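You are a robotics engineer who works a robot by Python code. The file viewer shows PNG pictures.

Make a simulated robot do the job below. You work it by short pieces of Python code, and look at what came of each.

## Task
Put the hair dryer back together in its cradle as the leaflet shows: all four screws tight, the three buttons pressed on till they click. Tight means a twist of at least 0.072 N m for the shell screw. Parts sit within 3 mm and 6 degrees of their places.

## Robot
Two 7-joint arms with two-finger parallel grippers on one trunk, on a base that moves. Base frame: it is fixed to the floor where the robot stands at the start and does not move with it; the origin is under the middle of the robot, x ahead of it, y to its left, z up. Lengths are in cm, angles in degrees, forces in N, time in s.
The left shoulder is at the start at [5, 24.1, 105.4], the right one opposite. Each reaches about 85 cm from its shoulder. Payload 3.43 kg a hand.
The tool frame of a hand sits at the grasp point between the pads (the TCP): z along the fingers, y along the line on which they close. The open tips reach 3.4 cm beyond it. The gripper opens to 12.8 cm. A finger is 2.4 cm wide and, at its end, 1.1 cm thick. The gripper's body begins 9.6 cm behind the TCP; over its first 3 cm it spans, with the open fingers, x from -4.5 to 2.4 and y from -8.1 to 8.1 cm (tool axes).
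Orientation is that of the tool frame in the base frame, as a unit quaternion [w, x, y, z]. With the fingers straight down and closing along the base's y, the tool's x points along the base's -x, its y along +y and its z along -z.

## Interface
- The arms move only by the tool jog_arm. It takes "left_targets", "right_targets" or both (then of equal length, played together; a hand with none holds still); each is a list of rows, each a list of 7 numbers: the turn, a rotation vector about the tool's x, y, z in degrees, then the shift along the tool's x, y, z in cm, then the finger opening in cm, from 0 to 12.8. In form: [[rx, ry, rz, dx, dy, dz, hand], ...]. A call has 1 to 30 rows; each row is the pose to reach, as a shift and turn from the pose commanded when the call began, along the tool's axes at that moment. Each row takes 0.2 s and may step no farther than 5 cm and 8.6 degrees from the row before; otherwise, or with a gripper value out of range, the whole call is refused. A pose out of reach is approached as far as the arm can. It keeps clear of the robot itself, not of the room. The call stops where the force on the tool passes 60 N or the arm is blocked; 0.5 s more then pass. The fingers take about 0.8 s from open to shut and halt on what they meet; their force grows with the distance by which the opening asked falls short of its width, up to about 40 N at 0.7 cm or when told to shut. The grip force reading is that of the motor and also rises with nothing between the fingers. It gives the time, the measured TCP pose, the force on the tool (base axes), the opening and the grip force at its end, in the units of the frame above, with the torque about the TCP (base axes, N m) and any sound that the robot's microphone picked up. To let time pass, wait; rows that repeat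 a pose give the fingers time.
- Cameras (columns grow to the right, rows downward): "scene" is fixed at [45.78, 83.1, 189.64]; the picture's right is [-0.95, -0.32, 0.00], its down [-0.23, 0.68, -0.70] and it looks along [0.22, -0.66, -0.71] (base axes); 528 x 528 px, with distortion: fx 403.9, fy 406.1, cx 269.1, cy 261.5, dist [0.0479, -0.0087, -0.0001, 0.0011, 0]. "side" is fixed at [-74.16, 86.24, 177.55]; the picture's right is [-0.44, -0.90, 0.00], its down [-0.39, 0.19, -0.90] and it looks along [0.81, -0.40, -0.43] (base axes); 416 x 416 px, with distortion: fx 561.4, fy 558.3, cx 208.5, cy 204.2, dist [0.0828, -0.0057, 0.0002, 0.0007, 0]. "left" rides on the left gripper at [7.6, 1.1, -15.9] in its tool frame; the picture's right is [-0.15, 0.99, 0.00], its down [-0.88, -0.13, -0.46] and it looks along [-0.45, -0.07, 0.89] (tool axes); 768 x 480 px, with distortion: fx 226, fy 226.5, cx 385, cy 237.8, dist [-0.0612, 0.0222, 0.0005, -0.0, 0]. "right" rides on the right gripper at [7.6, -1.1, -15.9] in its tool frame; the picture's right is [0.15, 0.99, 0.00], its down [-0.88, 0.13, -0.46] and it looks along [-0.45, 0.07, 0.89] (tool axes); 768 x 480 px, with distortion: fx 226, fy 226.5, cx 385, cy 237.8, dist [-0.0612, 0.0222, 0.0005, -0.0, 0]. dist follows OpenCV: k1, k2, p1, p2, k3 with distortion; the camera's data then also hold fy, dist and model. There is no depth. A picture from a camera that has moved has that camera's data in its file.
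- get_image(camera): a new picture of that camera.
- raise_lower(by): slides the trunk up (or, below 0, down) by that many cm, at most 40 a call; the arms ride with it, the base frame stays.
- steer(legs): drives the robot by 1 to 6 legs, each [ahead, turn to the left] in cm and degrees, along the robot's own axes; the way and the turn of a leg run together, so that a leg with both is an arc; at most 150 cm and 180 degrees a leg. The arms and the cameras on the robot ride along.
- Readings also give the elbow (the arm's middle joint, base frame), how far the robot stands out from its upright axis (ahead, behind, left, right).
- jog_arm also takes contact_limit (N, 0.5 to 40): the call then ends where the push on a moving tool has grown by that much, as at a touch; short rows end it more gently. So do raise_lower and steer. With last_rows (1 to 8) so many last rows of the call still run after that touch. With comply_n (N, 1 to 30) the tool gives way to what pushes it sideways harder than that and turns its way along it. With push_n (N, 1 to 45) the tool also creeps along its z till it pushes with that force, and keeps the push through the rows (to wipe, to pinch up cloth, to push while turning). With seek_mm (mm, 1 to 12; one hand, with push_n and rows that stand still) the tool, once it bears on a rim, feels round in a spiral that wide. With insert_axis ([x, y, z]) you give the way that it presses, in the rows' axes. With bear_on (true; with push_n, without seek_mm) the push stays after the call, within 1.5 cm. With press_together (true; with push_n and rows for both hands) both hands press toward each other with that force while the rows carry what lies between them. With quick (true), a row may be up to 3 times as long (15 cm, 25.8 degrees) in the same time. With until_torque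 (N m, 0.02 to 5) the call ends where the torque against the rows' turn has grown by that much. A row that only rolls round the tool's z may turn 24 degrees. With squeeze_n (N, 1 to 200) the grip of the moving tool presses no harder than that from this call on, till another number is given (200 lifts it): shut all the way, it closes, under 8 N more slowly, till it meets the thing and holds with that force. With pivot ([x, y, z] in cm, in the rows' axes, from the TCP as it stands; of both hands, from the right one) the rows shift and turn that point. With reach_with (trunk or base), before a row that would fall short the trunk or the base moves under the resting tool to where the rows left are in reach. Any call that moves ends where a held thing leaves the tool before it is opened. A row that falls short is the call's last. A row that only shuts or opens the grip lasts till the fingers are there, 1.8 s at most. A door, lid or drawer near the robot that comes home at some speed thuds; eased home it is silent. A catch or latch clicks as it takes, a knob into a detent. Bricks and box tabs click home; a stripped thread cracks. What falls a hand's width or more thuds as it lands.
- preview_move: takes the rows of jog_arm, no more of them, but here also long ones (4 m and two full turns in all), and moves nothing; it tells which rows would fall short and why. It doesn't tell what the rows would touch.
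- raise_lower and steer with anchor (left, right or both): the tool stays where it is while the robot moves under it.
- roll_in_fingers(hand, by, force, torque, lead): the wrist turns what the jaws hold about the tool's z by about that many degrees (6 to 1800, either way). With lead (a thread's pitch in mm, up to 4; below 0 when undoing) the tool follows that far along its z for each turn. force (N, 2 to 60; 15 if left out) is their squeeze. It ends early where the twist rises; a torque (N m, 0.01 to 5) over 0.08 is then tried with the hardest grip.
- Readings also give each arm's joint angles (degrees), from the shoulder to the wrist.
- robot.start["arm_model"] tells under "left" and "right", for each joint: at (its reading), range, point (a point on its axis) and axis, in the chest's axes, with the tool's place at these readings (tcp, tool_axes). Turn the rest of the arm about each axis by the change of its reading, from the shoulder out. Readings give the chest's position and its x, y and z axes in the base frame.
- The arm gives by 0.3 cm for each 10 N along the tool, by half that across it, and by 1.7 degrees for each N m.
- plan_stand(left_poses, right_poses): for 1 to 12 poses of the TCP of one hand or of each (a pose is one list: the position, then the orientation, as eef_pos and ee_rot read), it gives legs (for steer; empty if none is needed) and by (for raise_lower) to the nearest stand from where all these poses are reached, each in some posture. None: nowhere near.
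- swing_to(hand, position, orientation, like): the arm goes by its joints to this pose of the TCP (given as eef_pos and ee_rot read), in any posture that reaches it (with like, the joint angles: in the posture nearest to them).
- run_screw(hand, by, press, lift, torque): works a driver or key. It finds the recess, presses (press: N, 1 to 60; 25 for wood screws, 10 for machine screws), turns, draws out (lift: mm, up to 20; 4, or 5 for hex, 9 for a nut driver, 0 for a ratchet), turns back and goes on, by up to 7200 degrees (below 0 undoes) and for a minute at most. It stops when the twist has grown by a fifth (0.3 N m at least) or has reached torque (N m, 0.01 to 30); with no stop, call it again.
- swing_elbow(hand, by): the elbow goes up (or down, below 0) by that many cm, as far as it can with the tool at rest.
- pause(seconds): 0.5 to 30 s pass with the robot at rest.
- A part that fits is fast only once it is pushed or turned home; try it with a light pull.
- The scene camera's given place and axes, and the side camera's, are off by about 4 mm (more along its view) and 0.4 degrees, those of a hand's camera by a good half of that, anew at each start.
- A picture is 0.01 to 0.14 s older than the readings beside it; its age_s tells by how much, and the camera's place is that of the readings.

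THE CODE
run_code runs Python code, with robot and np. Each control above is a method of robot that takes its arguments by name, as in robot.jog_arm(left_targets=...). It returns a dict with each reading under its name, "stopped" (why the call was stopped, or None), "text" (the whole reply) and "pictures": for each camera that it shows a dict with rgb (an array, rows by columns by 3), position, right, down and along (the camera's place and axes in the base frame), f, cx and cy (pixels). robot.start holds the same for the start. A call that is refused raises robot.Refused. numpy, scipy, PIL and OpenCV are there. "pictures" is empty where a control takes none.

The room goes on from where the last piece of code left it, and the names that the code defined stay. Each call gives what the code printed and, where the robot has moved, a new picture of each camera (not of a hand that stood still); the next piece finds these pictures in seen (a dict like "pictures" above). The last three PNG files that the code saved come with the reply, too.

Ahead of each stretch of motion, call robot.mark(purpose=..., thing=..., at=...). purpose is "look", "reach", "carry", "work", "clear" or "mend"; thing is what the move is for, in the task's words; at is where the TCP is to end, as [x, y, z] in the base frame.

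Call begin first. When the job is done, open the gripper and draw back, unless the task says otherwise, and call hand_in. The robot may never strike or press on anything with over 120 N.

Request:
begin()

```text
The code runs in /workdir/runs/start0.
time: 0.0
left_eef_pos: [36.36, 43.33, 106.55]
left_ee_rot: [0.0, 0.001, 1.0, 0.0]
left_wrist_force: [-0.1, -0.3, 0.4]
left_torque: [0.02, 0.03, 0.04]
left_finger_gap: 12.81
left_grip_force: 0.0
left_joint angles: [-4.1, 122.2, 23.2, 94.7, 124.5, -102.8, 16.6]
left_elbow: [8.26, 49.89, 122.48]
right_eef_pos: [30.14, 4.67, 106.53]
right_ee_rot: [0.0, 0.001, 1.0, 0.0]
right_wrist_force: [1.1, -0.3, -0.3]
right_torque: [-0.02, 0.01, 0.01]
right_finger_gap: 12.8
right_grip_force: 0.0
right_joint angles: [115.2, 1.8, -68.7, 91.2, -62.6, 109.4, -80.9]
right_elbow: [33.03, -23.22, 119.45]
trunk travel left (down, up): [-22.5, 17.6]
robot x, y, heading: [-0.24, 0.0, -0.1]
stands out: [40.8, 28.0, 56.8, 30.0]
chest position: [0.09, 0.03, 105.37]
chest axes: [[1.0, 0.0, 0.0], [0.0, 1.0, 0.0], [0.0, 0.0, 1.0]]
at 0 s; pictures: scene, right, left, side
```

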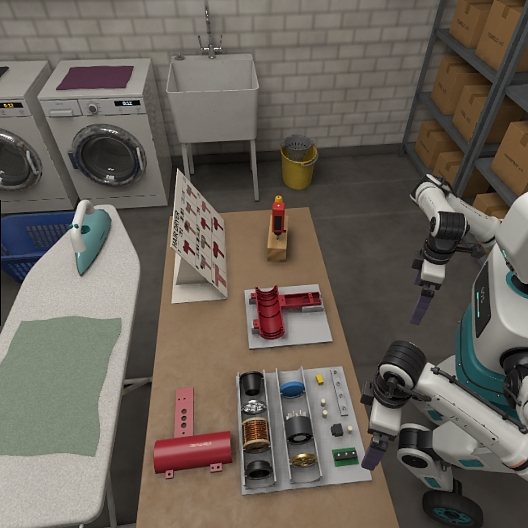

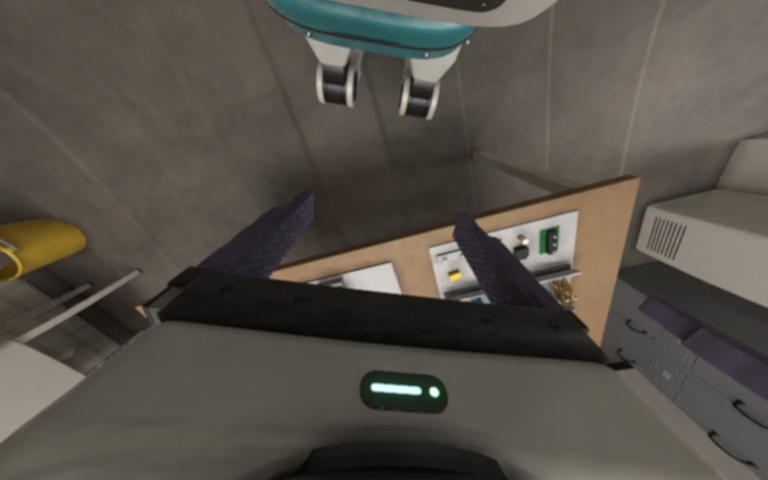

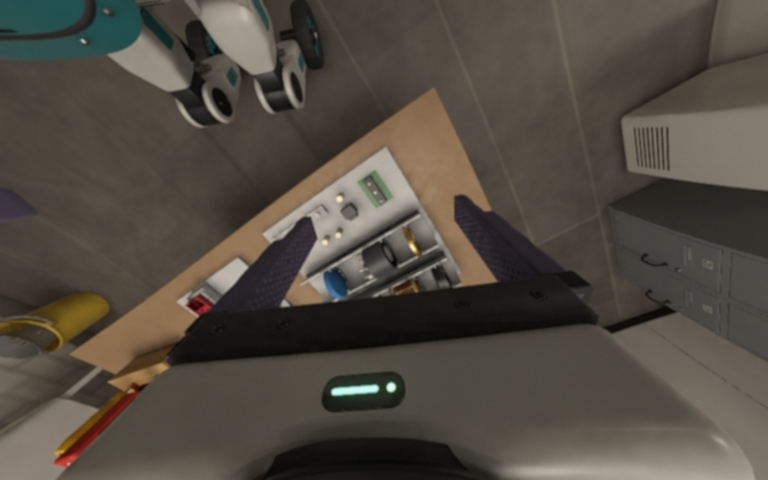

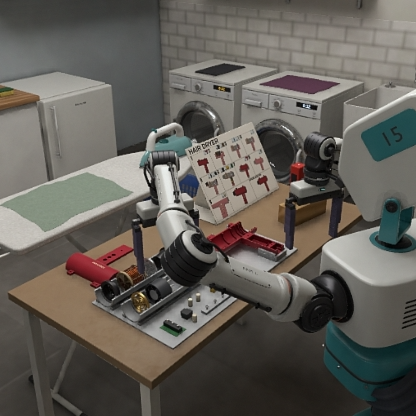

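```python
import numpy as np, cv2, os
from PIL import Image
print(robot.start.keys())
P=robot.start['pictures']
for k,v in P.items():
    print(k,{a:(b if a!='rgb' else b.shape) for a,b in v.items()})
print(robot.start['arm_model'])
print(robot.start['text'])
def crop(p,box,s,name):
    im=Image.fromarray(p['rgb'] if isinstance(p,dict) else p).crop(box)
    im=im.resize((int(im.width*s),int(im.height*s)),Image.LANCZOS); im.save(name)
crop(P['scene'],(140,160,380,340),5,'a.png')
crop(P['scene'],(140,340,390,510),5,'b.png')
crop(P['side'],(170,110,330,280),7,'c.png')
print(os.getcwd(), os.listdir('.'))
```

```text
dict_keys(['stopped', 'text', 'time', 'left_eef_pos', 'left_ee_rot', 'left_wrist_force', 'left_torque', 'left_finger_gap', 'left_grip_force', 'left_joint angles', 'left_elbow', 'right_eef_pos', 'right_ee_rot', 'right_wrist_force', 'right_torque', 'right_finger_gap', 'right_grip_force', 'right_joint angles', 'right_elbow', 'trunk travel left (down, up)', 'robot x, y, heading', 'stands out', 'chest position', 'chest axes', 'pictures', 'arm_model'])
scene {'position': array([ 45.78,  83.1 , 189.64]), 'right': array([-0.9473, -0.3202,  0.    ]), 'down': array([-0.2288,  0.6769, -0.6996]), 'along': array([ 0.224 , -0.6627, -0.7146]), 'f': 403.9, 'cx': 269.1, 'cy': 261.5, 'fy': 406.1, 'dist': array([ 0.0479, -0.0087, -0.0001,  0.0011,  0.    ]), 'model': 'radial', 'age_s': 0.041, 'rgb': (528, 528, 3)}
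right {'position': array([ 22.35,   3.56, 122.4 ]), 'right': array([-0.1445,  0.9895, -0.0011]), 'down': array([0.8808, 0.1292, 0.4555]), 'along': array([ 0.4509,  0.0648, -0.8903]), 'f': 226.0, 'cx': 385.0, 'cy': 237.8, 'fy': 226.5, 'dist': array([-0.0612,  0.0222,  0.0005, -0.    ,  0.    ]), 'model': 'radial', 'age_s': 0.04, 'rgb': (480, 768, 3)}
left {'position': array([ 28.63,  44.36, 122.58]), 'right': array([0.147 , 0.9891, 0.001 ]), 'down': array([ 0.8803, -0.1312,  0.4559]), 'along': array([ 0.4511, -0.0661, -0.89  ]), 'f': 226.0, 'cx': 385.0, 'cy': 237.8, 'fy': 226.5, 'dist': array([-0.0612,  0.0222,  0.0005, -0.    ,  0.    ]), 'model': 'radial', 'age_s': 0.05, 'rgb': (480, 768, 3)}
side {'position': array([-74.16,  86.24, 177.55]), 'right': array([-0.44 , -0.898,  0.   ]), 'down': array([-0.3884,  0.1903, -0.9016]), 'along': array([ 0.8096, -0.3967, -0.4326]), 'f': 561.4, 'cx': 208.5, 'cy': 204.2, 'fy': 558.3, 'dist': array([ 0.0828, -0.0057,  0.0002,  0.0007,  0.    ]), 'model': 'radial', 'age_s': 0.045, 'rgb': (416, 416, 3)}
{'left': {'at': [-4.11, 122.24, 23.18, 94.68, 124.47, -102.82, 16.58], 'range': [[-66.0, 170.0], [-23.0, 147.0], [-147.0, 147.0], [2.0, 144.0], [-164.0, 164.0], [-115.0, 115.0], [-172.0, 172.0]], 'point': [[5.0, 17.68, 0.0], [5.0, 24.12, 0.0], [5.36, 31.98, 4.95], [8.07, 49.92, 17.02], [17.27, 48.9, 20.26], [36.33, 43.22, 24.79], [36.33, 43.22, 19.29]], 'axis': [[0.0, -1.0, 0.0], [0.9974, 0.0, -0.0717], [-0.0382, -0.8459, -0.532], [0.3368, 0.4903, -0.8038], [-0.9345, 0.2782, -0.2219], [-0.2853, -0.9584, -0.0001], [0.0, -0.0001, 1.0]], 'slides': [False, False, False, False, False, False, False], 'tcp': [36.33, 43.23, 1.19], 'tool_axes': [[-1.0, 0.0, 0.0], [0.0, 1.0, 0.0001], [0.0, 0.0001, -1.0]]}, 'right': {'at': [115.25, 1.78, -68.67, 91.18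, -62.63, 109.41, -80.92], 'range': [[-66.0, 170.0], [-23.0, 147.0], [-147.0, 147.0], [2.0, 144.0], [-164.0, 164.0], [-115.0, 115.0], [-172.0, 172.0]], 'point': [[5.0, -17.67, 0.0], [5.0, -24.11, 0.0], [13.41, -24.4, 3.96], [32.77, -23.22, 13.9], [33.15, -14.3, 17.96], [30.14, 4.7, 24.74], [30.14, 4.7, 19.24]], 'axis': [[0.0, -1.0, 0.0], [0.4265, 0.0, -0.9045], [0.904, -0.0311, 0.4263], [-0.4076, -0.3635, 0.8377], [-0.1475, 0.9315, 0.3325], [-0.9877, -0.1566, 0.0003], [-0.0003, 0.0001, -1.0]], 'slides': [False, False, False, False, False, False, False], 'tcp': [30.14, 4.7, 1.14], 'tool_axes': [[-1.0, 0.0013, 0.0003], [0.0013, 1.0, 0.0], [-0.0003, 0.0001, -1.0]]}}
time: 0.0
left_eef_pos: [36.36, 43.33, 106.55]
left_ee_rot: [0.0, 0.001, 1.0, 0.0]
left_wrist_force: [-0.1, -0.3, 0.4]
left_torque: [0.02, 0.03, 0.04]
left_finger_gap: 12.81
left_grip_force: 0.0
left_joint angles: [-4.1, 122.2, 23.2, 94.7, 124.5, -102.8, 16.6]
left_elbow: [8.26, 49.89, 122.48]
right_eef_pos: [30.14, 4.67, 106.53]
right_ee_rot: [0.0, 0.001, 1.0, 0.0]
right_wrist_force: [1.1, -0.3, -0.3]
right_torque: [-0.02, 0.01, 0.01]
right_finger_gap: 12.8
right_grip_force: 0.0
right_joint angles: [115.2, 1.8, -68.7, 91.2, -62.6, 109.4, -80.9]
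right_elbow: [33.03, -23.22, 119.45]
trunk travel left (down, up): [-22.5, 17.6]
robot x, y, heading: [-0.24, 0.0, -0.1]
stands out: [40.8, 28.0, 56.8, 30.0]
chest position: [0.09, 0.03, 105.37]
chest axes: [[1.0, 0.0, 0.0], [0.0, 1.0, 0.0], [0.0, 0.0, 1.0]]
/workdir/runs/start0 ['now.json', '.link', '.new', 'a.png', '.mark', 'c.png', '.shown', 'printed.txt', 'pics', 'b.png']
at 0 s; pictures: a.png, b.png, c.png
```

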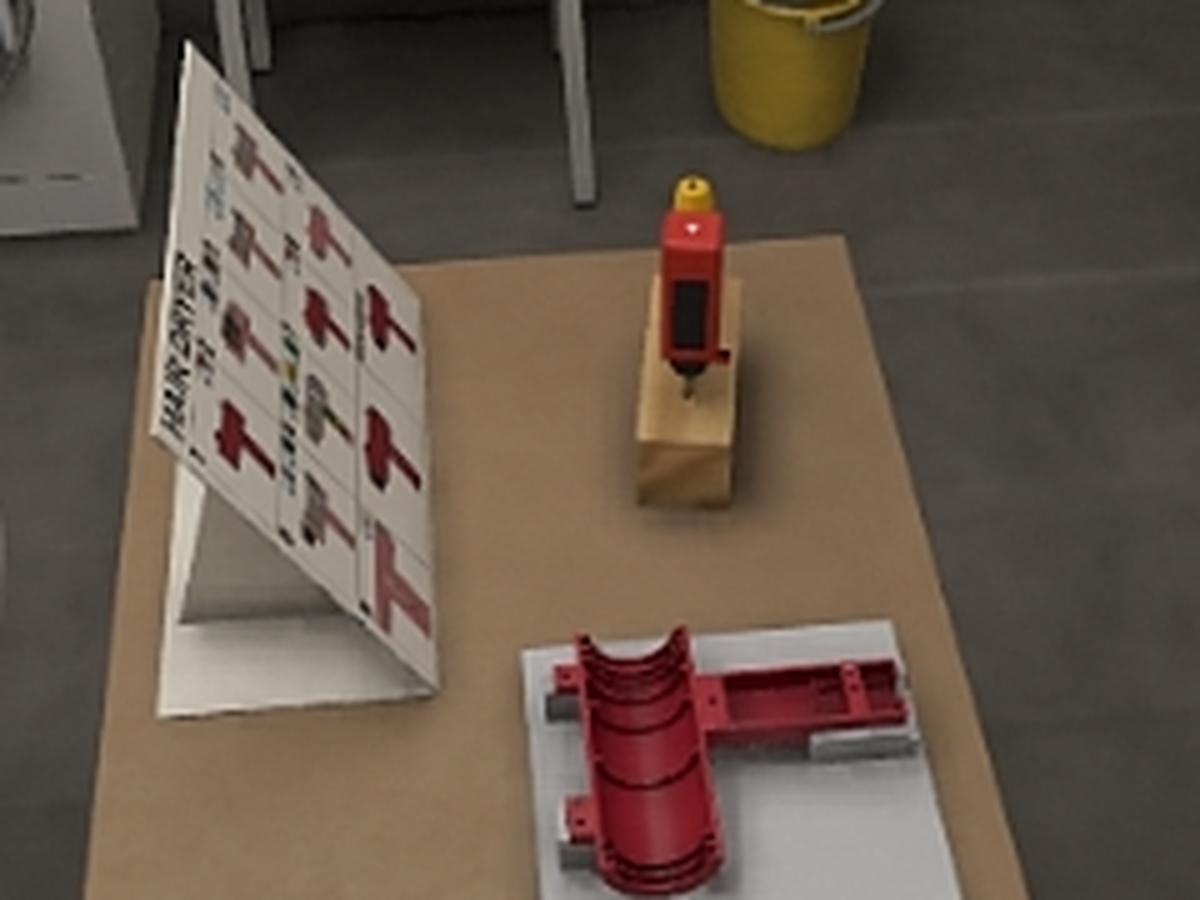

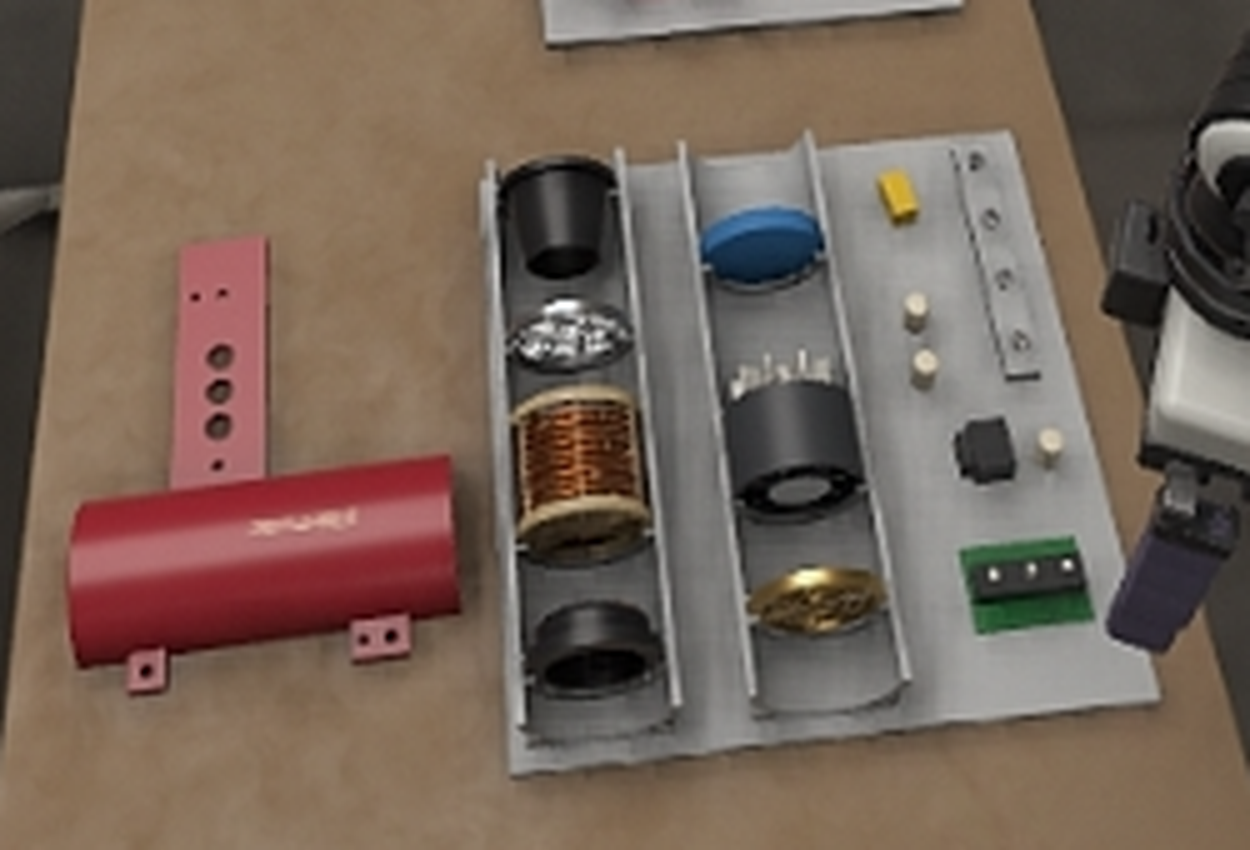

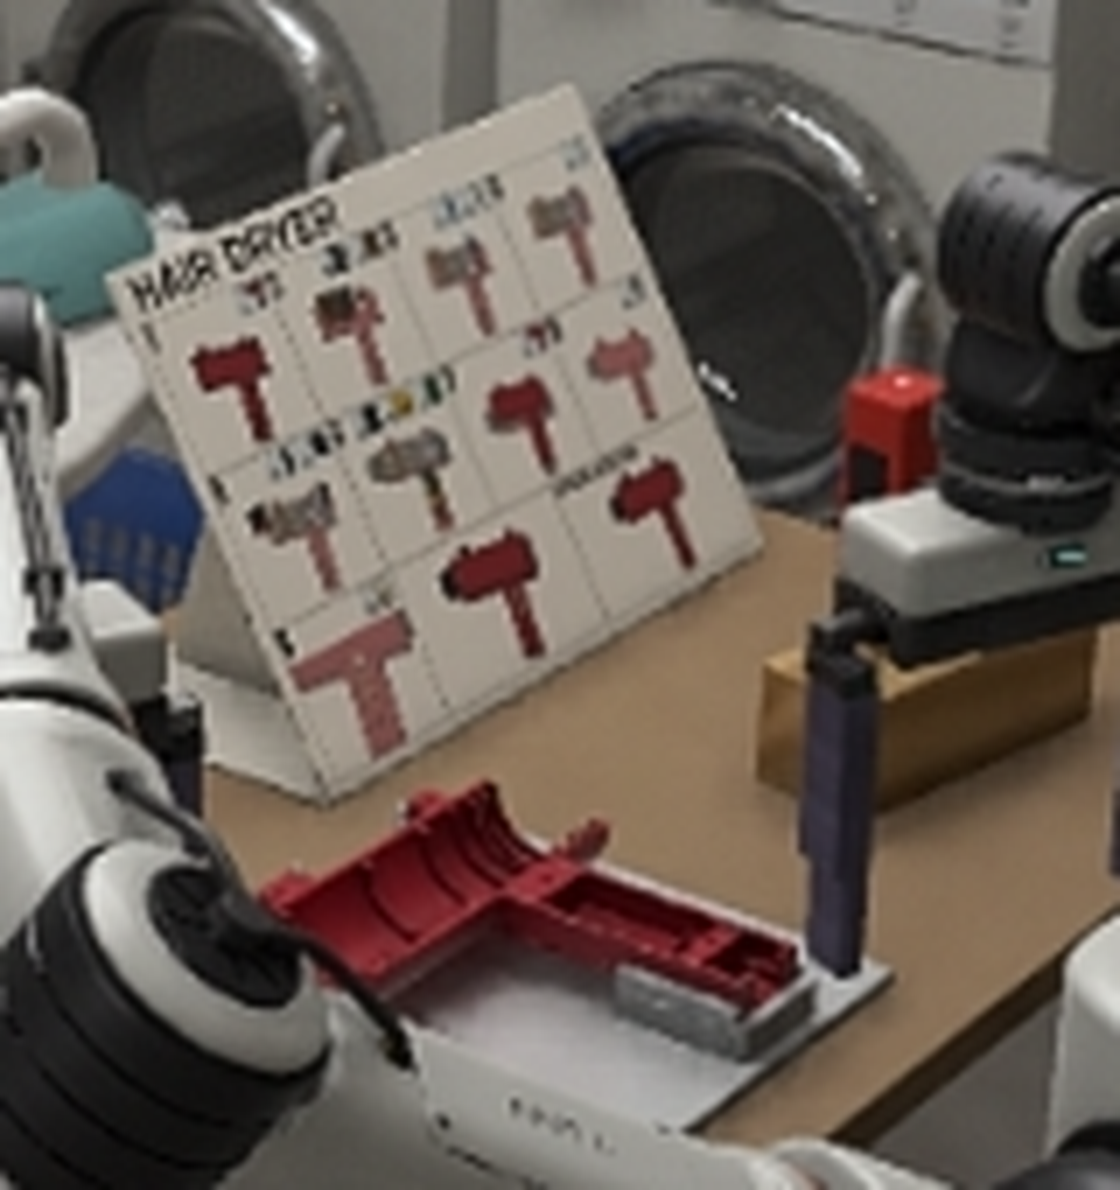

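```python
from scipy.spatial.transform import Rotation as Rot
from scipy.optimize import least_squares
def Kd(p):
    return np.array([[p['f'],0,p['cx']],[0,p['fy'],p['cy']],[0,0,1.]]),np.array(p['dist'],float)
def camR(p): return np.array([p['right'],p['down'],p['along']],float)
def proj(p,X):
    X=np.atleast_2d(np.array(X,float)); c=(X-p['position'])@camR(p).T
    K,d=Kd(p); uv,_=cv2.projectPoints(c,np.zeros(3),np.zeros(3),K,d); return uv.reshape(-1,2)
def ray(p,uv):
    K,d=Kd(p)
    n=cv2.undistortPointsIter(np.array(uv,float).reshape(-1,1,2),K,d,None,None,(3,100,1e-9)).reshape(-1,2)
    r=np.c_[n,np.ones(len(n))]@camR(p); r/=np.linalg.norm(r,axis=1)[:,None]
    return r[0] if np.ndim(uv)==1 else r
def onz(p,uv,z):
    r=np.atleast_2d(ray(p,uv)); t=(z-p['position'][2])/r[:,2]; X=p['position']+r*t[:,None]
    return X[0] if np.ndim(uv)==1 else X
def tri(*obs):
    A=np.zeros((3,3));b=np.zeros(3)
    for p,uv in obs:
        r=ray(p,uv);M=np.eye(3)-np.outer(r,r);A+=M;b+=M@p['position']
    X=np.linalg.solve(A,b)
    return X.round(2),[ (proj(p,X)[0]-uv).round(1).tolist() for p,uv in obs]
np.set_printoptions(precision=3,suppress=True,linewidth=160)
from PIL import ImageDraw
def zoom(p,box,s,name,step=10,pts=None,gain=1.0,gam=1.0):
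    a=p['rgb'] if isinstance(p,dict) else p
    if gain!=1 or gam!=1: a=(np.clip((a/255.*gain),0,1)**gam*255).astype(np.uint8)
    im=Image.fromarray(a).crop(box); im=im.resize((int(im.width*s),int(im.height*s)),Image.BICUBIC)
    d=ImageDraw.Draw(im)
    if step:
        for x in range((box[0]//step+1)*step,box[2],step):
            X=(x-box[0]+.5)*s; d.line([X,0,X,6],fill=(255,255,0)); d.text((X-8,7),str(x),fill=(255,255,0))
        for y in range((box[1]//step+1)*step,box[3],step):
            Y=(y-box[1]+.5)*s; d.line([0,Y,6,Y],fill=(255,255,0)); d.text((8,Y-5),str(y),fill=(255,255,0))
    if pts is not None:
        for u,v in np.atleast_2d(pts):
            X=(u-box[0]+.5)*s;Y=(v-box[1]+.5)*s; d.ellipse([X-2,Y-2,X+2,Y+2],outline=(0,255,0))
    if name: im.save(name)
    return im
S0=P['scene'];D0=P['side'];L0=P['left'];R0=P['right']
# tray corners
print('tray near-left',tri((S0,(371.7,479.5)),(L0,(387,147)),(R0,(577,210)),(D0,(173,348))))
print('tray near-right',tri((S0,(341.5,366)),(L0,(262,233)),(R0,(428,248))))
print('cradle near-left',tri((S0,(332,341)),(L0,(239,257)),(R0,(392,262))))
print('table corner',tri((L0,(434,88)),(R0,(640,178)),(D0,(152,388))))
print('leaflet TL',tri((S0,(170,246.5)),(D0,(185,149))))
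print('leaflet TR',tri((S0,(177.5,168)),(D0,(251,122))))
print('leaflet BL',tri((S0,(227.5,297.5)),(D0,(216.5,224.5))))
print('leaflet BR',tri((S0,(224,220)),(D0,(279,188))))
print('driver top',tri((S0,(278,205.5)),(D0,(298.5,164))))
zoom(L0,(230,120,480,320),5,'a.png',20)
zoom(R0,(400,160,650,330),5,'b.png',20)
zoom(D0,(55,235,250,360),6,'c.png',20)
```

```text
tray near-left (array([32.25, 44.18, 81.03]), [[0.9, -1.3], [-0.2, -0.5], [0.7, 3.6], [0.2, 2.6]])
tray near-right (array([45.08, 16.02, 80.23]), [[1.0, -0.2], [1.6, -0.4], [-0.8, 1.1]])
cradle near-left (array([49.61,  8.81, 80.73]), [[1.0, 0.2], [1.4, -0.9], [-1.1, 1.8]])
table corner (array([24.12, 53.23, 79.67]), [[0.9, -3.1], [-3.2, 0.7], [-0.6, -1.0]])
leaflet TL (array([101.09,  10.14, 107.8 ]), [[0.5, -1.3], [-0.9, 0.9]])
leaflet TR (array([118.16, -27.18, 108.05]), [[0.2, -0.8], [-0.5, 0.7]])
leaflet BL (array([87.53,  3.94, 82.1 ]), [[0.2, -0.5], [-0.4, 0.4]])
leaflet BR (array([104.88, -33.8 ,  82.22]), [[0.3, -1.0], [-0.7, 0.8]])
driver top (array([ 78.4 , -23.5 , 103.99]), [[0.5, -1.6], [-1.0, 1.3]])
at 0 s; pictures: a.png, b.png, c.png
```

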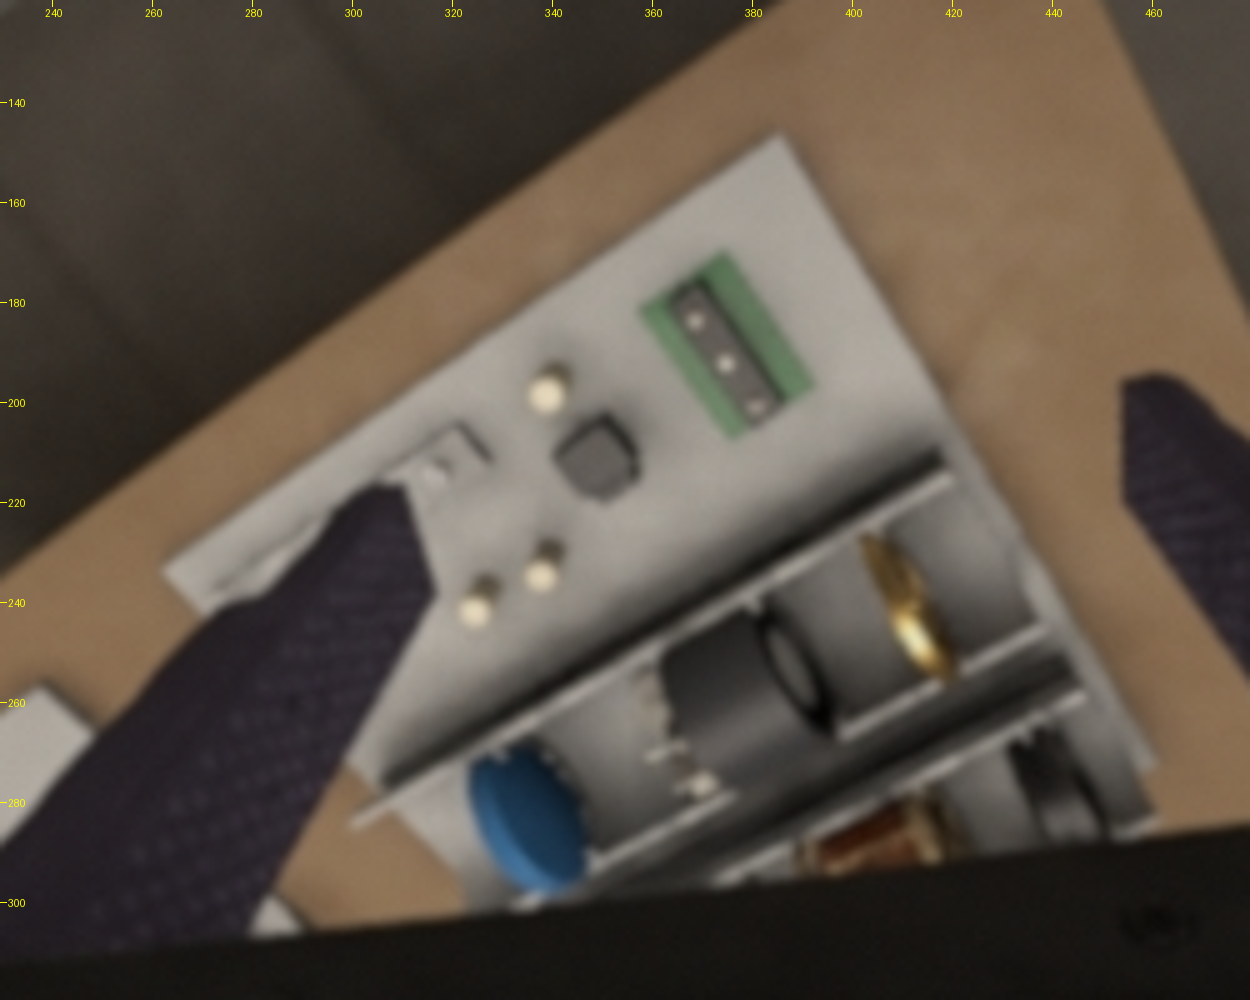

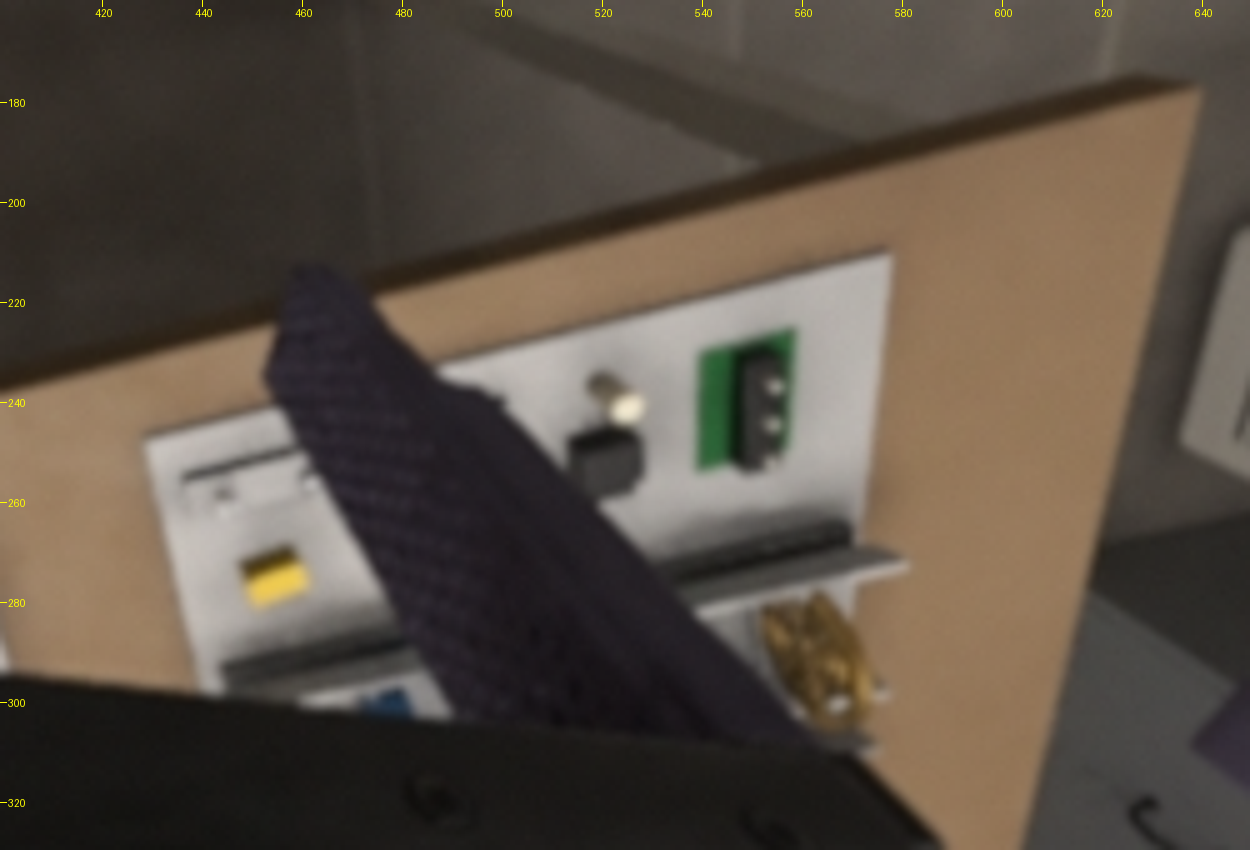

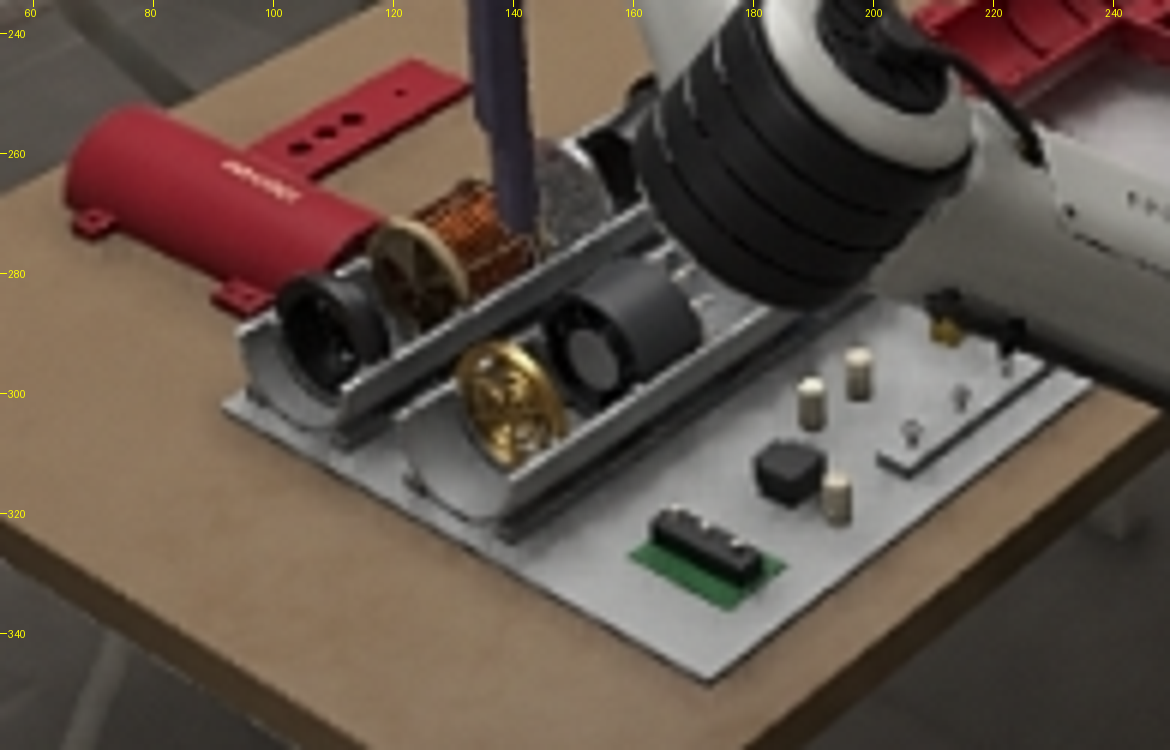

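```python
TH=np.radians(24.5)
def setframe(th):
    global TH,EU,EV,RT
    TH=th;EU=np.array([np.cos(TH),np.sin(TH),0]);EV=np.array([-np.sin(TH),np.cos(TH),0]);RT=np.array([EU,EV,[0,0,1.]]).T
setframe(TH)
def T2B(t): return np.array(t,float)@RT.T
def B2T(b): return np.array(b,float)@RT
def plan(p,z,ur,vr,s,name=None,step=5,gain=1,gam=1,pts=None,grid=False):
    # picture: up = +u, left = +v
    H=int((ur[1]-ur[0])*s);W=int((vr[1]-vr[0])*s)
    U=ur[1]-(np.arange(H)+.5)/s;V=vr[1]-(np.arange(W)+.5)/s
    UU,VV=np.meshgrid(U,V,indexing='ij')
    ZZ=z(UU,VV) if callable(z) else np.full_like(UU,z)
    X=T2B(np.stack([UU,VV,ZZ],-1).reshape(-1,3))
    uv=fproj(p,X).reshape(H,W,2).astype(np.float32)
    a=cv2.remap(p['rgb'],uv[...,0],uv[...,1],cv2.INTER_CUBIC)
    if gain!=1 or gam!=1: a=(np.clip((a/255.*gain),0,1)**gam*255).astype(np.uint8)
    im=Image.fromarray(a);d=ImageDraw.Draw(im)
    if step:
        for u in np.arange(np.ceil(ur[0]/step)*step,ur[1],step):
            Y=(ur[1]-u)*s;d.line([0,Y,8,Y],fill=(255,255,0));d.text((10,Y-5),'%g'%u,fill=(255,255,0))
            if grid:
                for v in np.arange(np.ceil(vr[0]/step)*step,vr[1],step):
                    Xx=(vr[1]-v)*s; d.point([Xx,Y],fill=(0,255,255)); d.line([Xx-1,Y,Xx+1,Y],fill=(0,255,255)); d.line([Xx,Y-1,Xx,Y+1],fill=(0,255,255))
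        for v in np.arange(np.ceil(vr[0]/step)*step,vr[1],step):
            Xx=(vr[1]-v)*s;d.line([Xx,0,Xx,8],fill=(255,255,0));d.text((Xx-6,10),'%g'%v,fill=(255,255,0))
    if pts is not None:
        for q in np.atleast_2d(pts):
            Xx=(vr[1]-q[1])*s;Y=(ur[1]-q[0])*s;d.ellipse([Xx-3,Y-3,Xx+3,Y+3],outline=(0,255,0))
    if name: im.save(name)
    return im
def fproj(p,X):
    c=(np.atleast_2d(X)-p['position'])@camR(p).T
    zz=np.maximum(c[:,2],1e-3);x=c[:,0]/zz;y=c[:,1]/zz;k1,k2,p1,p2,k3=p['dist'];r2=x*x+y*y
    f=1+k1*r2+k2*r2*r2+k3*r2**3
    xd=x*f+2*p1*x*y+p2*(r2+2*x*x);yd=y*f+p1*(r2+2*y*y)+2*p2*x*y
    return np.c_[xd*p['f']+p['cx'],yd*p['fy']+p['cy']]
plan(S0,80.5,(35,110),(-90,45),10,'a.png',grid=True)
for n,x in dict(TL=[101.09,10.14,107.8],TR=[118.16,-27.18,108.05],BL=[87.53,3.94,82.1],BR=[104.88,-33.8,82.22],drv=[78.4,-23.5,104],corner=[24.12,53.23,79.67]).items(): print(n,B2T(x))
```

```text
TL [ 96.193 -32.694 107.8  ]
TR [ 96.25  -73.733 108.05 ]
BL [ 81.283 -32.713  82.1  ]
BR [ 81.42 -74.25  82.22]
drv [ 61.596 -53.896 104.   ]
corner [44.022 38.435 79.67 ]
at 0 s; pictures: a.png
```

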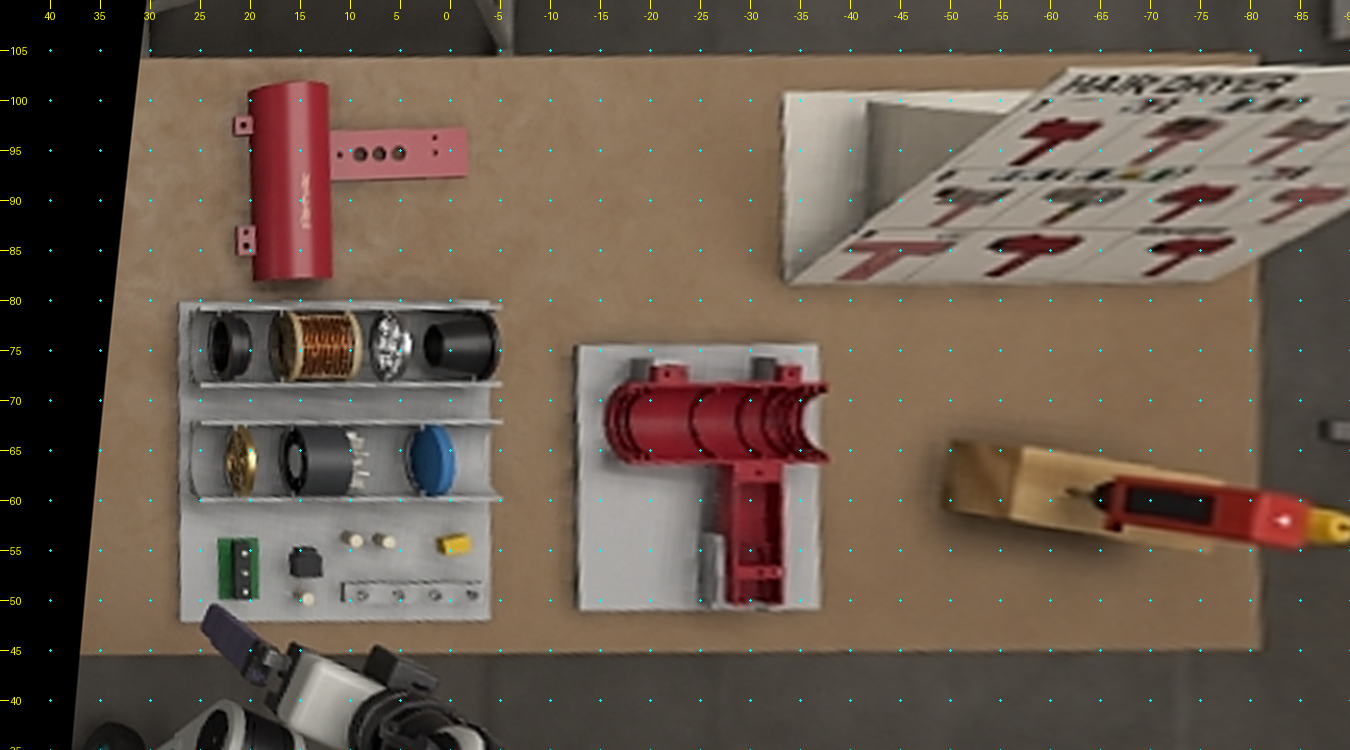

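```python
zoom(S0,(340,150,528,528),3,'a.png',20,gam=0.7)
zoom(R0,(200,0,620,200),3,'b.png',20,gam=0.7)
zoom(D0,(250,60,416,416),3,'c.png',20,gam=0.7)
def q2R(q): return Rot.from_quat([q[1],q[2],q[3],q[0]]).as_matrix()
def R2q(R):
    q=Rot.from_matrix(R).as_quat(); return [float(q[3]),float(q[0]),float(q[1]),float(q[2])]
RD=np.diag([-1.,1,-1])
def Rz(a): return Rot.from_euler('z',a,degrees=True).as_matrix()
def Ry(a): return Rot.from_euler('y',a,degrees=True).as_matrix()
def Rx(a): return Rot.from_euler('x',a,degrees=True).as_matrix()
def pose(t,yaw=0,pitch=0,roll=0):
    # table frame; pitch>0 : fingers point forward (away from the camera side)
    return T2B(t), RT@Rz(yaw)@Ry(-pitch)@Rx(roll)@RD
def pl(P): return [float(x) for x in P[0]]+R2q(P[1])
print(robot.plan_stand(left_poses=[pl(pose([75,21,87])),pl(pose([68,-33,87])),pl(pose([68,-16,87])),pl(pose([53,21,84]))])['text'])
print(robot.plan_stand(left_poses=[pl(pose([92,16,85]))])['text'])
AM=robot.start['arm_model']
for h in AM:
    p=np.array(AM[h]['point']);print(np.linalg.norm(p[3]-p[1]),np.linalg.norm(p[5]-p[3]),np.linalg.norm(p[5]-AM[h]['tcp']))
```

```text
legs: [[0.0, -14.0], [30.92, 0.0], [0.0, 14.0]]
by: 0.0
legs: [[0.0, 18.4], [23.72, 0.0], [0.0, -48.4]]
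by: -10.0
31.060349321924893 30.064771743686993 23.60000211864397
31.06726573099088 30.065742964377247 23.599999999999998
at 0 s; pictures: scene, side, a.png, b.png, c.png
```

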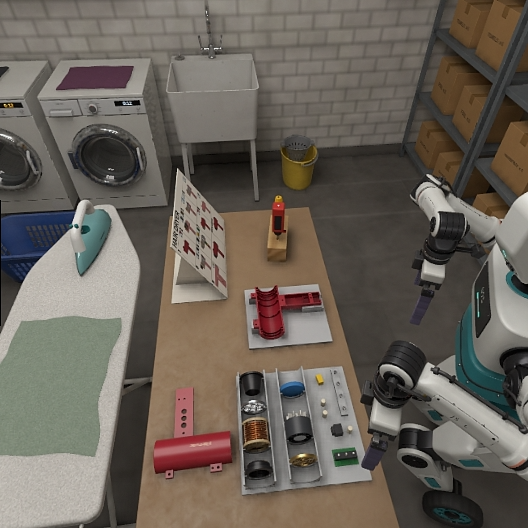

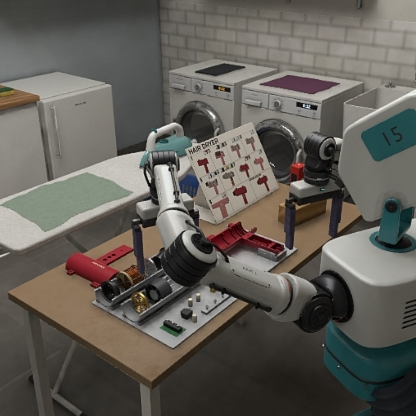

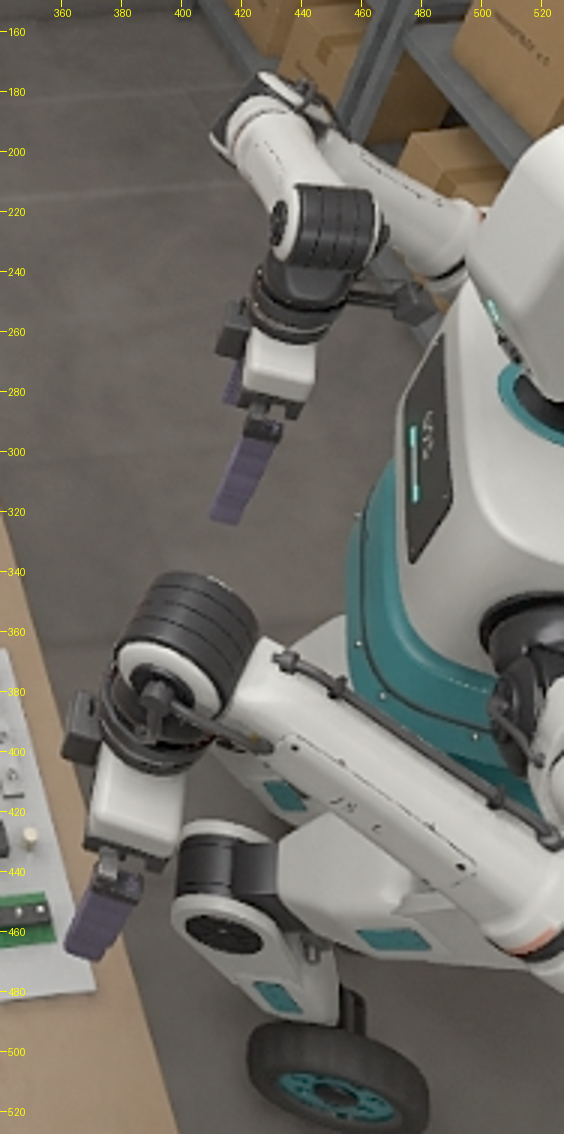

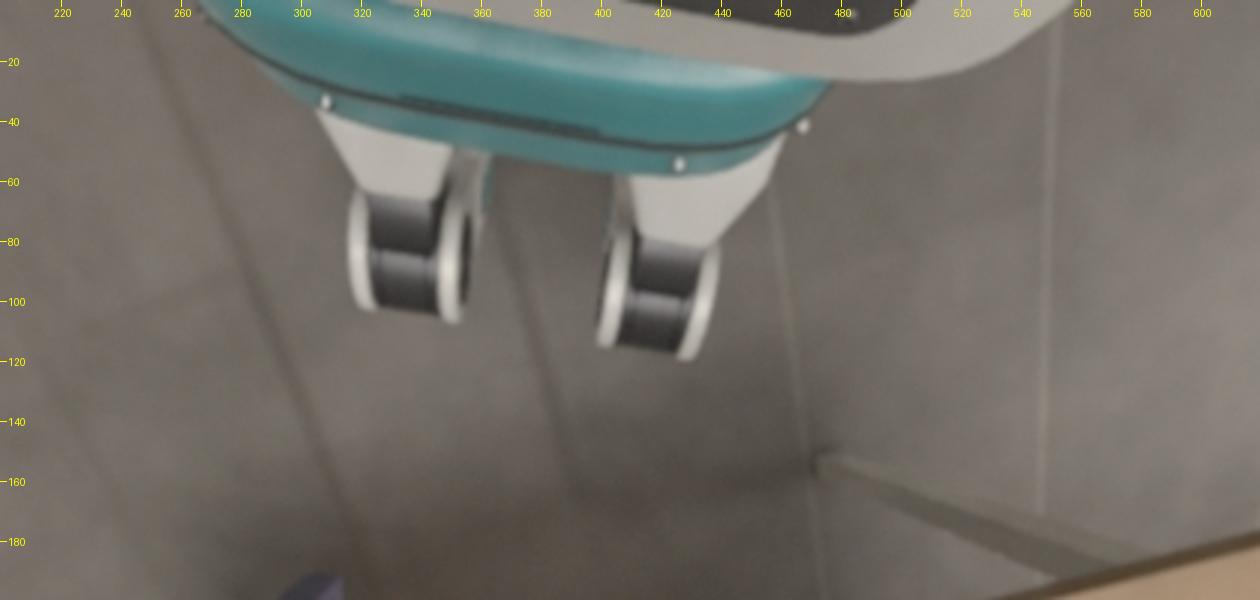

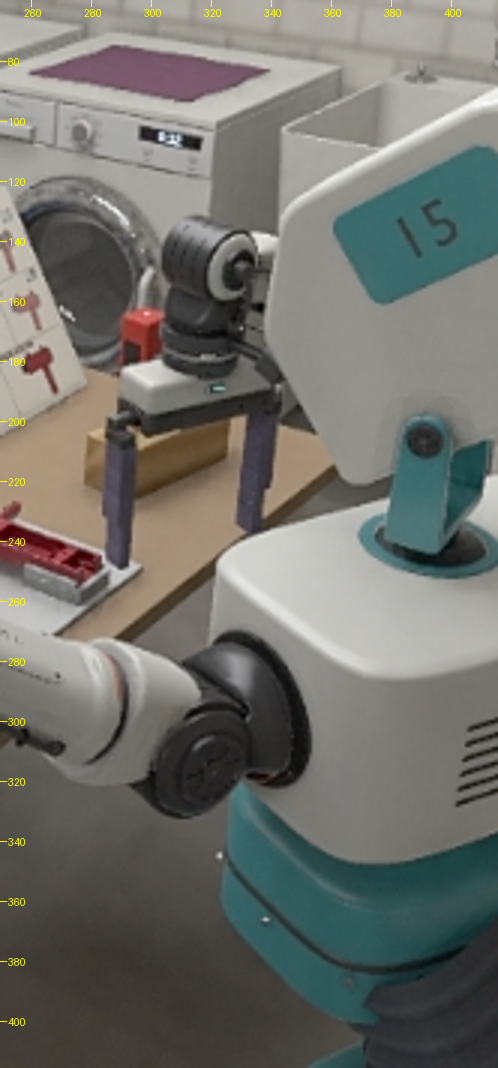

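```python
print(tri((S0,(459,322)),(R0,(308,33))),tri((S0,(460.7,364)),(R0,(426,54))))
def FK(h,q,full=False):
    m=AM[h];R=np.eye(3);t=np.zeros(3);pts=[]
    for i in range(7):
        a=np.array(m['axis'][i],float);a/=np.linalg.norm(a);p=np.array(m['point'][i])
        pts.append(R@p+t)
        Ri=Rot.from_rotvec(a*np.radians(q[i]-m['at'][i])).as_matrix()
        t=t+R@(p-Ri@p);R=R@Ri
    P=R@np.array(m['tcp'])+t;Rt=R@np.array(m['tool_axes']).T
    return (P,Rt,np.array(pts)) if full else (P,Rt)
def IK(h,Pb,Rb,chest,head,q0=None,w=0.003):
    # chest: position (base), head: heading deg (base)
    Rc=Rz(head);p=Rc.T@(Pb-chest);R=Rc.T@Rb;m=AM[h];lo,hi=np.array(m['range']).T
    q0=np.array(m['at'] if q0 is None else q0,float)
    def f(q):
        P,Rt=FK(h,q);return np.r_[P-p,Rot.from_matrix(Rt.T@R).as_rotvec()*30,w*(q-q0)]
    s=least_squares(f,np.clip(q0,lo+3.1,hi-3.1),bounds=(lo+3,hi-3))
    return s.x,np.linalg.norm(s.fun[:6])
def stand(u,v,hd,z=105.4): return T2B([u,v,z]),np.degrees(TH)+hd
tests={'left':[('far tray L',[75,22,87],0),('far tray R',[75,0,87],0),('barrel front',[68,-15,88],0),('barrel rear',[68,-32,88],0),('board',[53,21,84],0),('handle',[56,-28,86],0),('handle90',[56,-28,86],-90),('handle+90',[56,-28,86],90),('shell',[92,16,86],0)],
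 'right':[('driver',[61.6,-54,100],0),('driver90',[61.6,-54,100],90),('screw L',[50.5,9,100],0),('screw L',[50.5,9,100],45),('screw R',[50.5,-2,100],0),('hole',[73,-19,103],0),('hole',[52,-28,103],0)]}
for st in [(27,-14,0,108),(27,-16,-10,108),(27,-14,10,112),(27,-10,0,112)]:
    print(st)
    for h in tests:
        for n,t,y in tests[h]:
            q,e=IK(h,*pose(t,y),*stand(*st)); print('  ',h,n,q.round(0),round(e,2))
```

```text
(array([13.44, -8.03, 84.99]), [[1.3, 0.3], [-0.1, 3.8]]) (array([13.32,  7.66, 85.52]), [[0.5, 0.1], [-0.3, 1.2]])
(27, -14, 0, 108)
   left far tray L [-45. 134.  28.  94. 121. -65.  24.] 0.0
   left far tray R [-63. 144.  61. 102. 109. -70.  58.] 3.28
   left barrel front [-63. 144.  70. 119. 107. -64.  78.] 11.38
   left barrel rear [-63. 144.  72. 123. 106. -52.  83.] 24.78
   left board [ -23.   77.   28.  141.   86. -102.   45.] 0.39
   left handle [-63. 144.  73. 135. 104. -54.  94.] 20.79
   left handle90 [-63. 144.  73. 135. 104. -54.   4.] 20.78
   left handle+90 [-63. 144.  71. 129. 112. -53. 169.] 21.3
   left shell [-63. 144.  45.  70. 121. -65.  21.] 7.15
   right driver [ 125.   80.  -98.  113.  -74.  112. -145.] 0.0
   right driver90 [ 108.   62.  -74.  141.  -67.  112. -169.] 19.74
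   right screw L [130. -20. -90.  81. -51.  79. -81.] 3.81
   right screw L [ 130.  -20.  -90.   81.  -51.   79. -126.] 3.8
   right screw R [111. -11. -76.  97. -68.  97. -68.] 0.0
   right hole [ 106.   16.  -78.   81.  -77.  108. -111.] 0.0
   right hole [106.  38. -62. 131. -54. 108. -78.] 0.0
(27, -16, -10, 108)
   left far tray L [-27. 113.  15. 101. 109. -73.  27.] 0.0
   left far tray R [-45. 144.  34. 107. 121. -60.  55.] 0.0
   left barrel front [-63. 144.  68. 117. 107. -71.  84.] 4.37
   left barrel rear [-63. 144.  70. 119. 106. -58.  88.] 17.76
   left board [ -49.   56.   62.  141.   84. -112.   32.] 1.68
   left handle [-63. 144.  72. 133. 104. -58. 102.] 14.98
   left handle90 [-63. 144.  72. 133. 104. -58.  12.] 14.98
   left handle+90 [-63. 144.  67. 124. 115. -57. 169.] 16.52
   left shell [-63. 144.  30.  56. 134. -70.  10.] 0.76
   right driver [ 102.   62.  -76.  107.  -76.  112. -142.] 0.0
   right driver90 [ 101.   49.  -69.  138.  -73.  112. -169.] 19.78
   right screw L [137. -20. -90.  85. -45.  69. -89.] 8.72
   right screw L [ 137.  -20.  -90.   85.  -45.   69. -134.] 8.72
   right screw R [133. -20. -89.  86. -48.  80. -88.] 0.09
   right hole [ 108.   -1.  -80.   65.  -77.  106. -120.] 0.0
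   right hole [105.  24. -65. 122. -60. 108. -84.] 0.0
(27, -14, 10, 112)
   left far tray L [-63. 144.  44.  84. 117. -65.  23.] 0.68
   left far tray R [-63. 144.  58. 108. 106. -58.  54.] 10.54
   left barrel front [-63. 144.  66. 123. 103. -54.  71.] 17.54
   left barrel rear [-63. 144.  70. 128. 103. -45.  78.] 30.67
   left board [-40. 119.  22. 134.  92. -60.  48.] 0.0
   left handle [-63. 144.  69. 138. 100. -47.  87.] 25.72
   left handle90 [-63. 144.  69. 138. 100. -47.  -3.] 25.71
   left handle+90 [-63. 144.  68. 135. 105. -47. 169.] 25.83
   left shell [-63. 144.  47.  82. 115. -54.  24.] 14.87
   right driver [  99.  101.  -74.  123.  -77.  112. -146.] 0.0
   right driver90 [ 113.   72.  -85.  141.  -68.  112. -169.] 19.3
   right screw L [117. -20. -90.  80. -63.  85. -71.] 0.27
   right screw L [ 117.  -20.  -90.   80.  -63.   85. -116.] 0.26
   right screw R [106.  -3. -80. 107. -72.  94. -58.] 0.0
   right hole [ 101.   32.  -78.   97.  -78.  106. -102.] 0.0
   right hole [103.  49. -62. 141. -53. 106. -71.] 0.69
(27, -10, 0, 112)
   left far tray L [-51. 139.  29.  96. 119. -58.  31.] 0.0
   left far tray R [-63. 144.  57. 108. 106. -61.  62.] 6.84
   left barrel front [-63. 144.  65. 122. 103. -56.  79.] 15.28
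   left barrel rear [-63. 144.  68. 125. 103. -46.  84.] 28.82
   left board [-28. 106.  11. 141.  87. -68.  57.] 1.28
   left handle [-63. 144.  68. 136. 100. -47.  95.] 25.0
   left handle90 [-63. 144.  68. 136. 100. -47.   5.] 24.99
   left handle+90 [-63. 144.  66. 130. 109. -47. 169.] 25.41
   left shell [-63. 144.  43.  78. 119. -58.  27.] 9.21
   right driver [ 102.   87.  -80.  112.  -81.  110. -153.] 0.0
   right driver90 [ 105.   63.  -82.  141.  -75.  112. -169.] 22.27
   right screw L [122. -20. -90.  86. -59.  80. -76.] 1.01
   right screw L [ 122.  -20.  -90.   86.  -59.   80. -121.] 1.0
   right screw R [106.  -4. -79. 109. -72.  94. -65.] 0.0
   right hole [ 102.   24.  -79.   90.  -79.  105. -112.] 0.0
   right hole [101.  49. -64. 138. -58. 107. -85.] 0.0
at 0 s; pictures: none, as the robot has not moved
```

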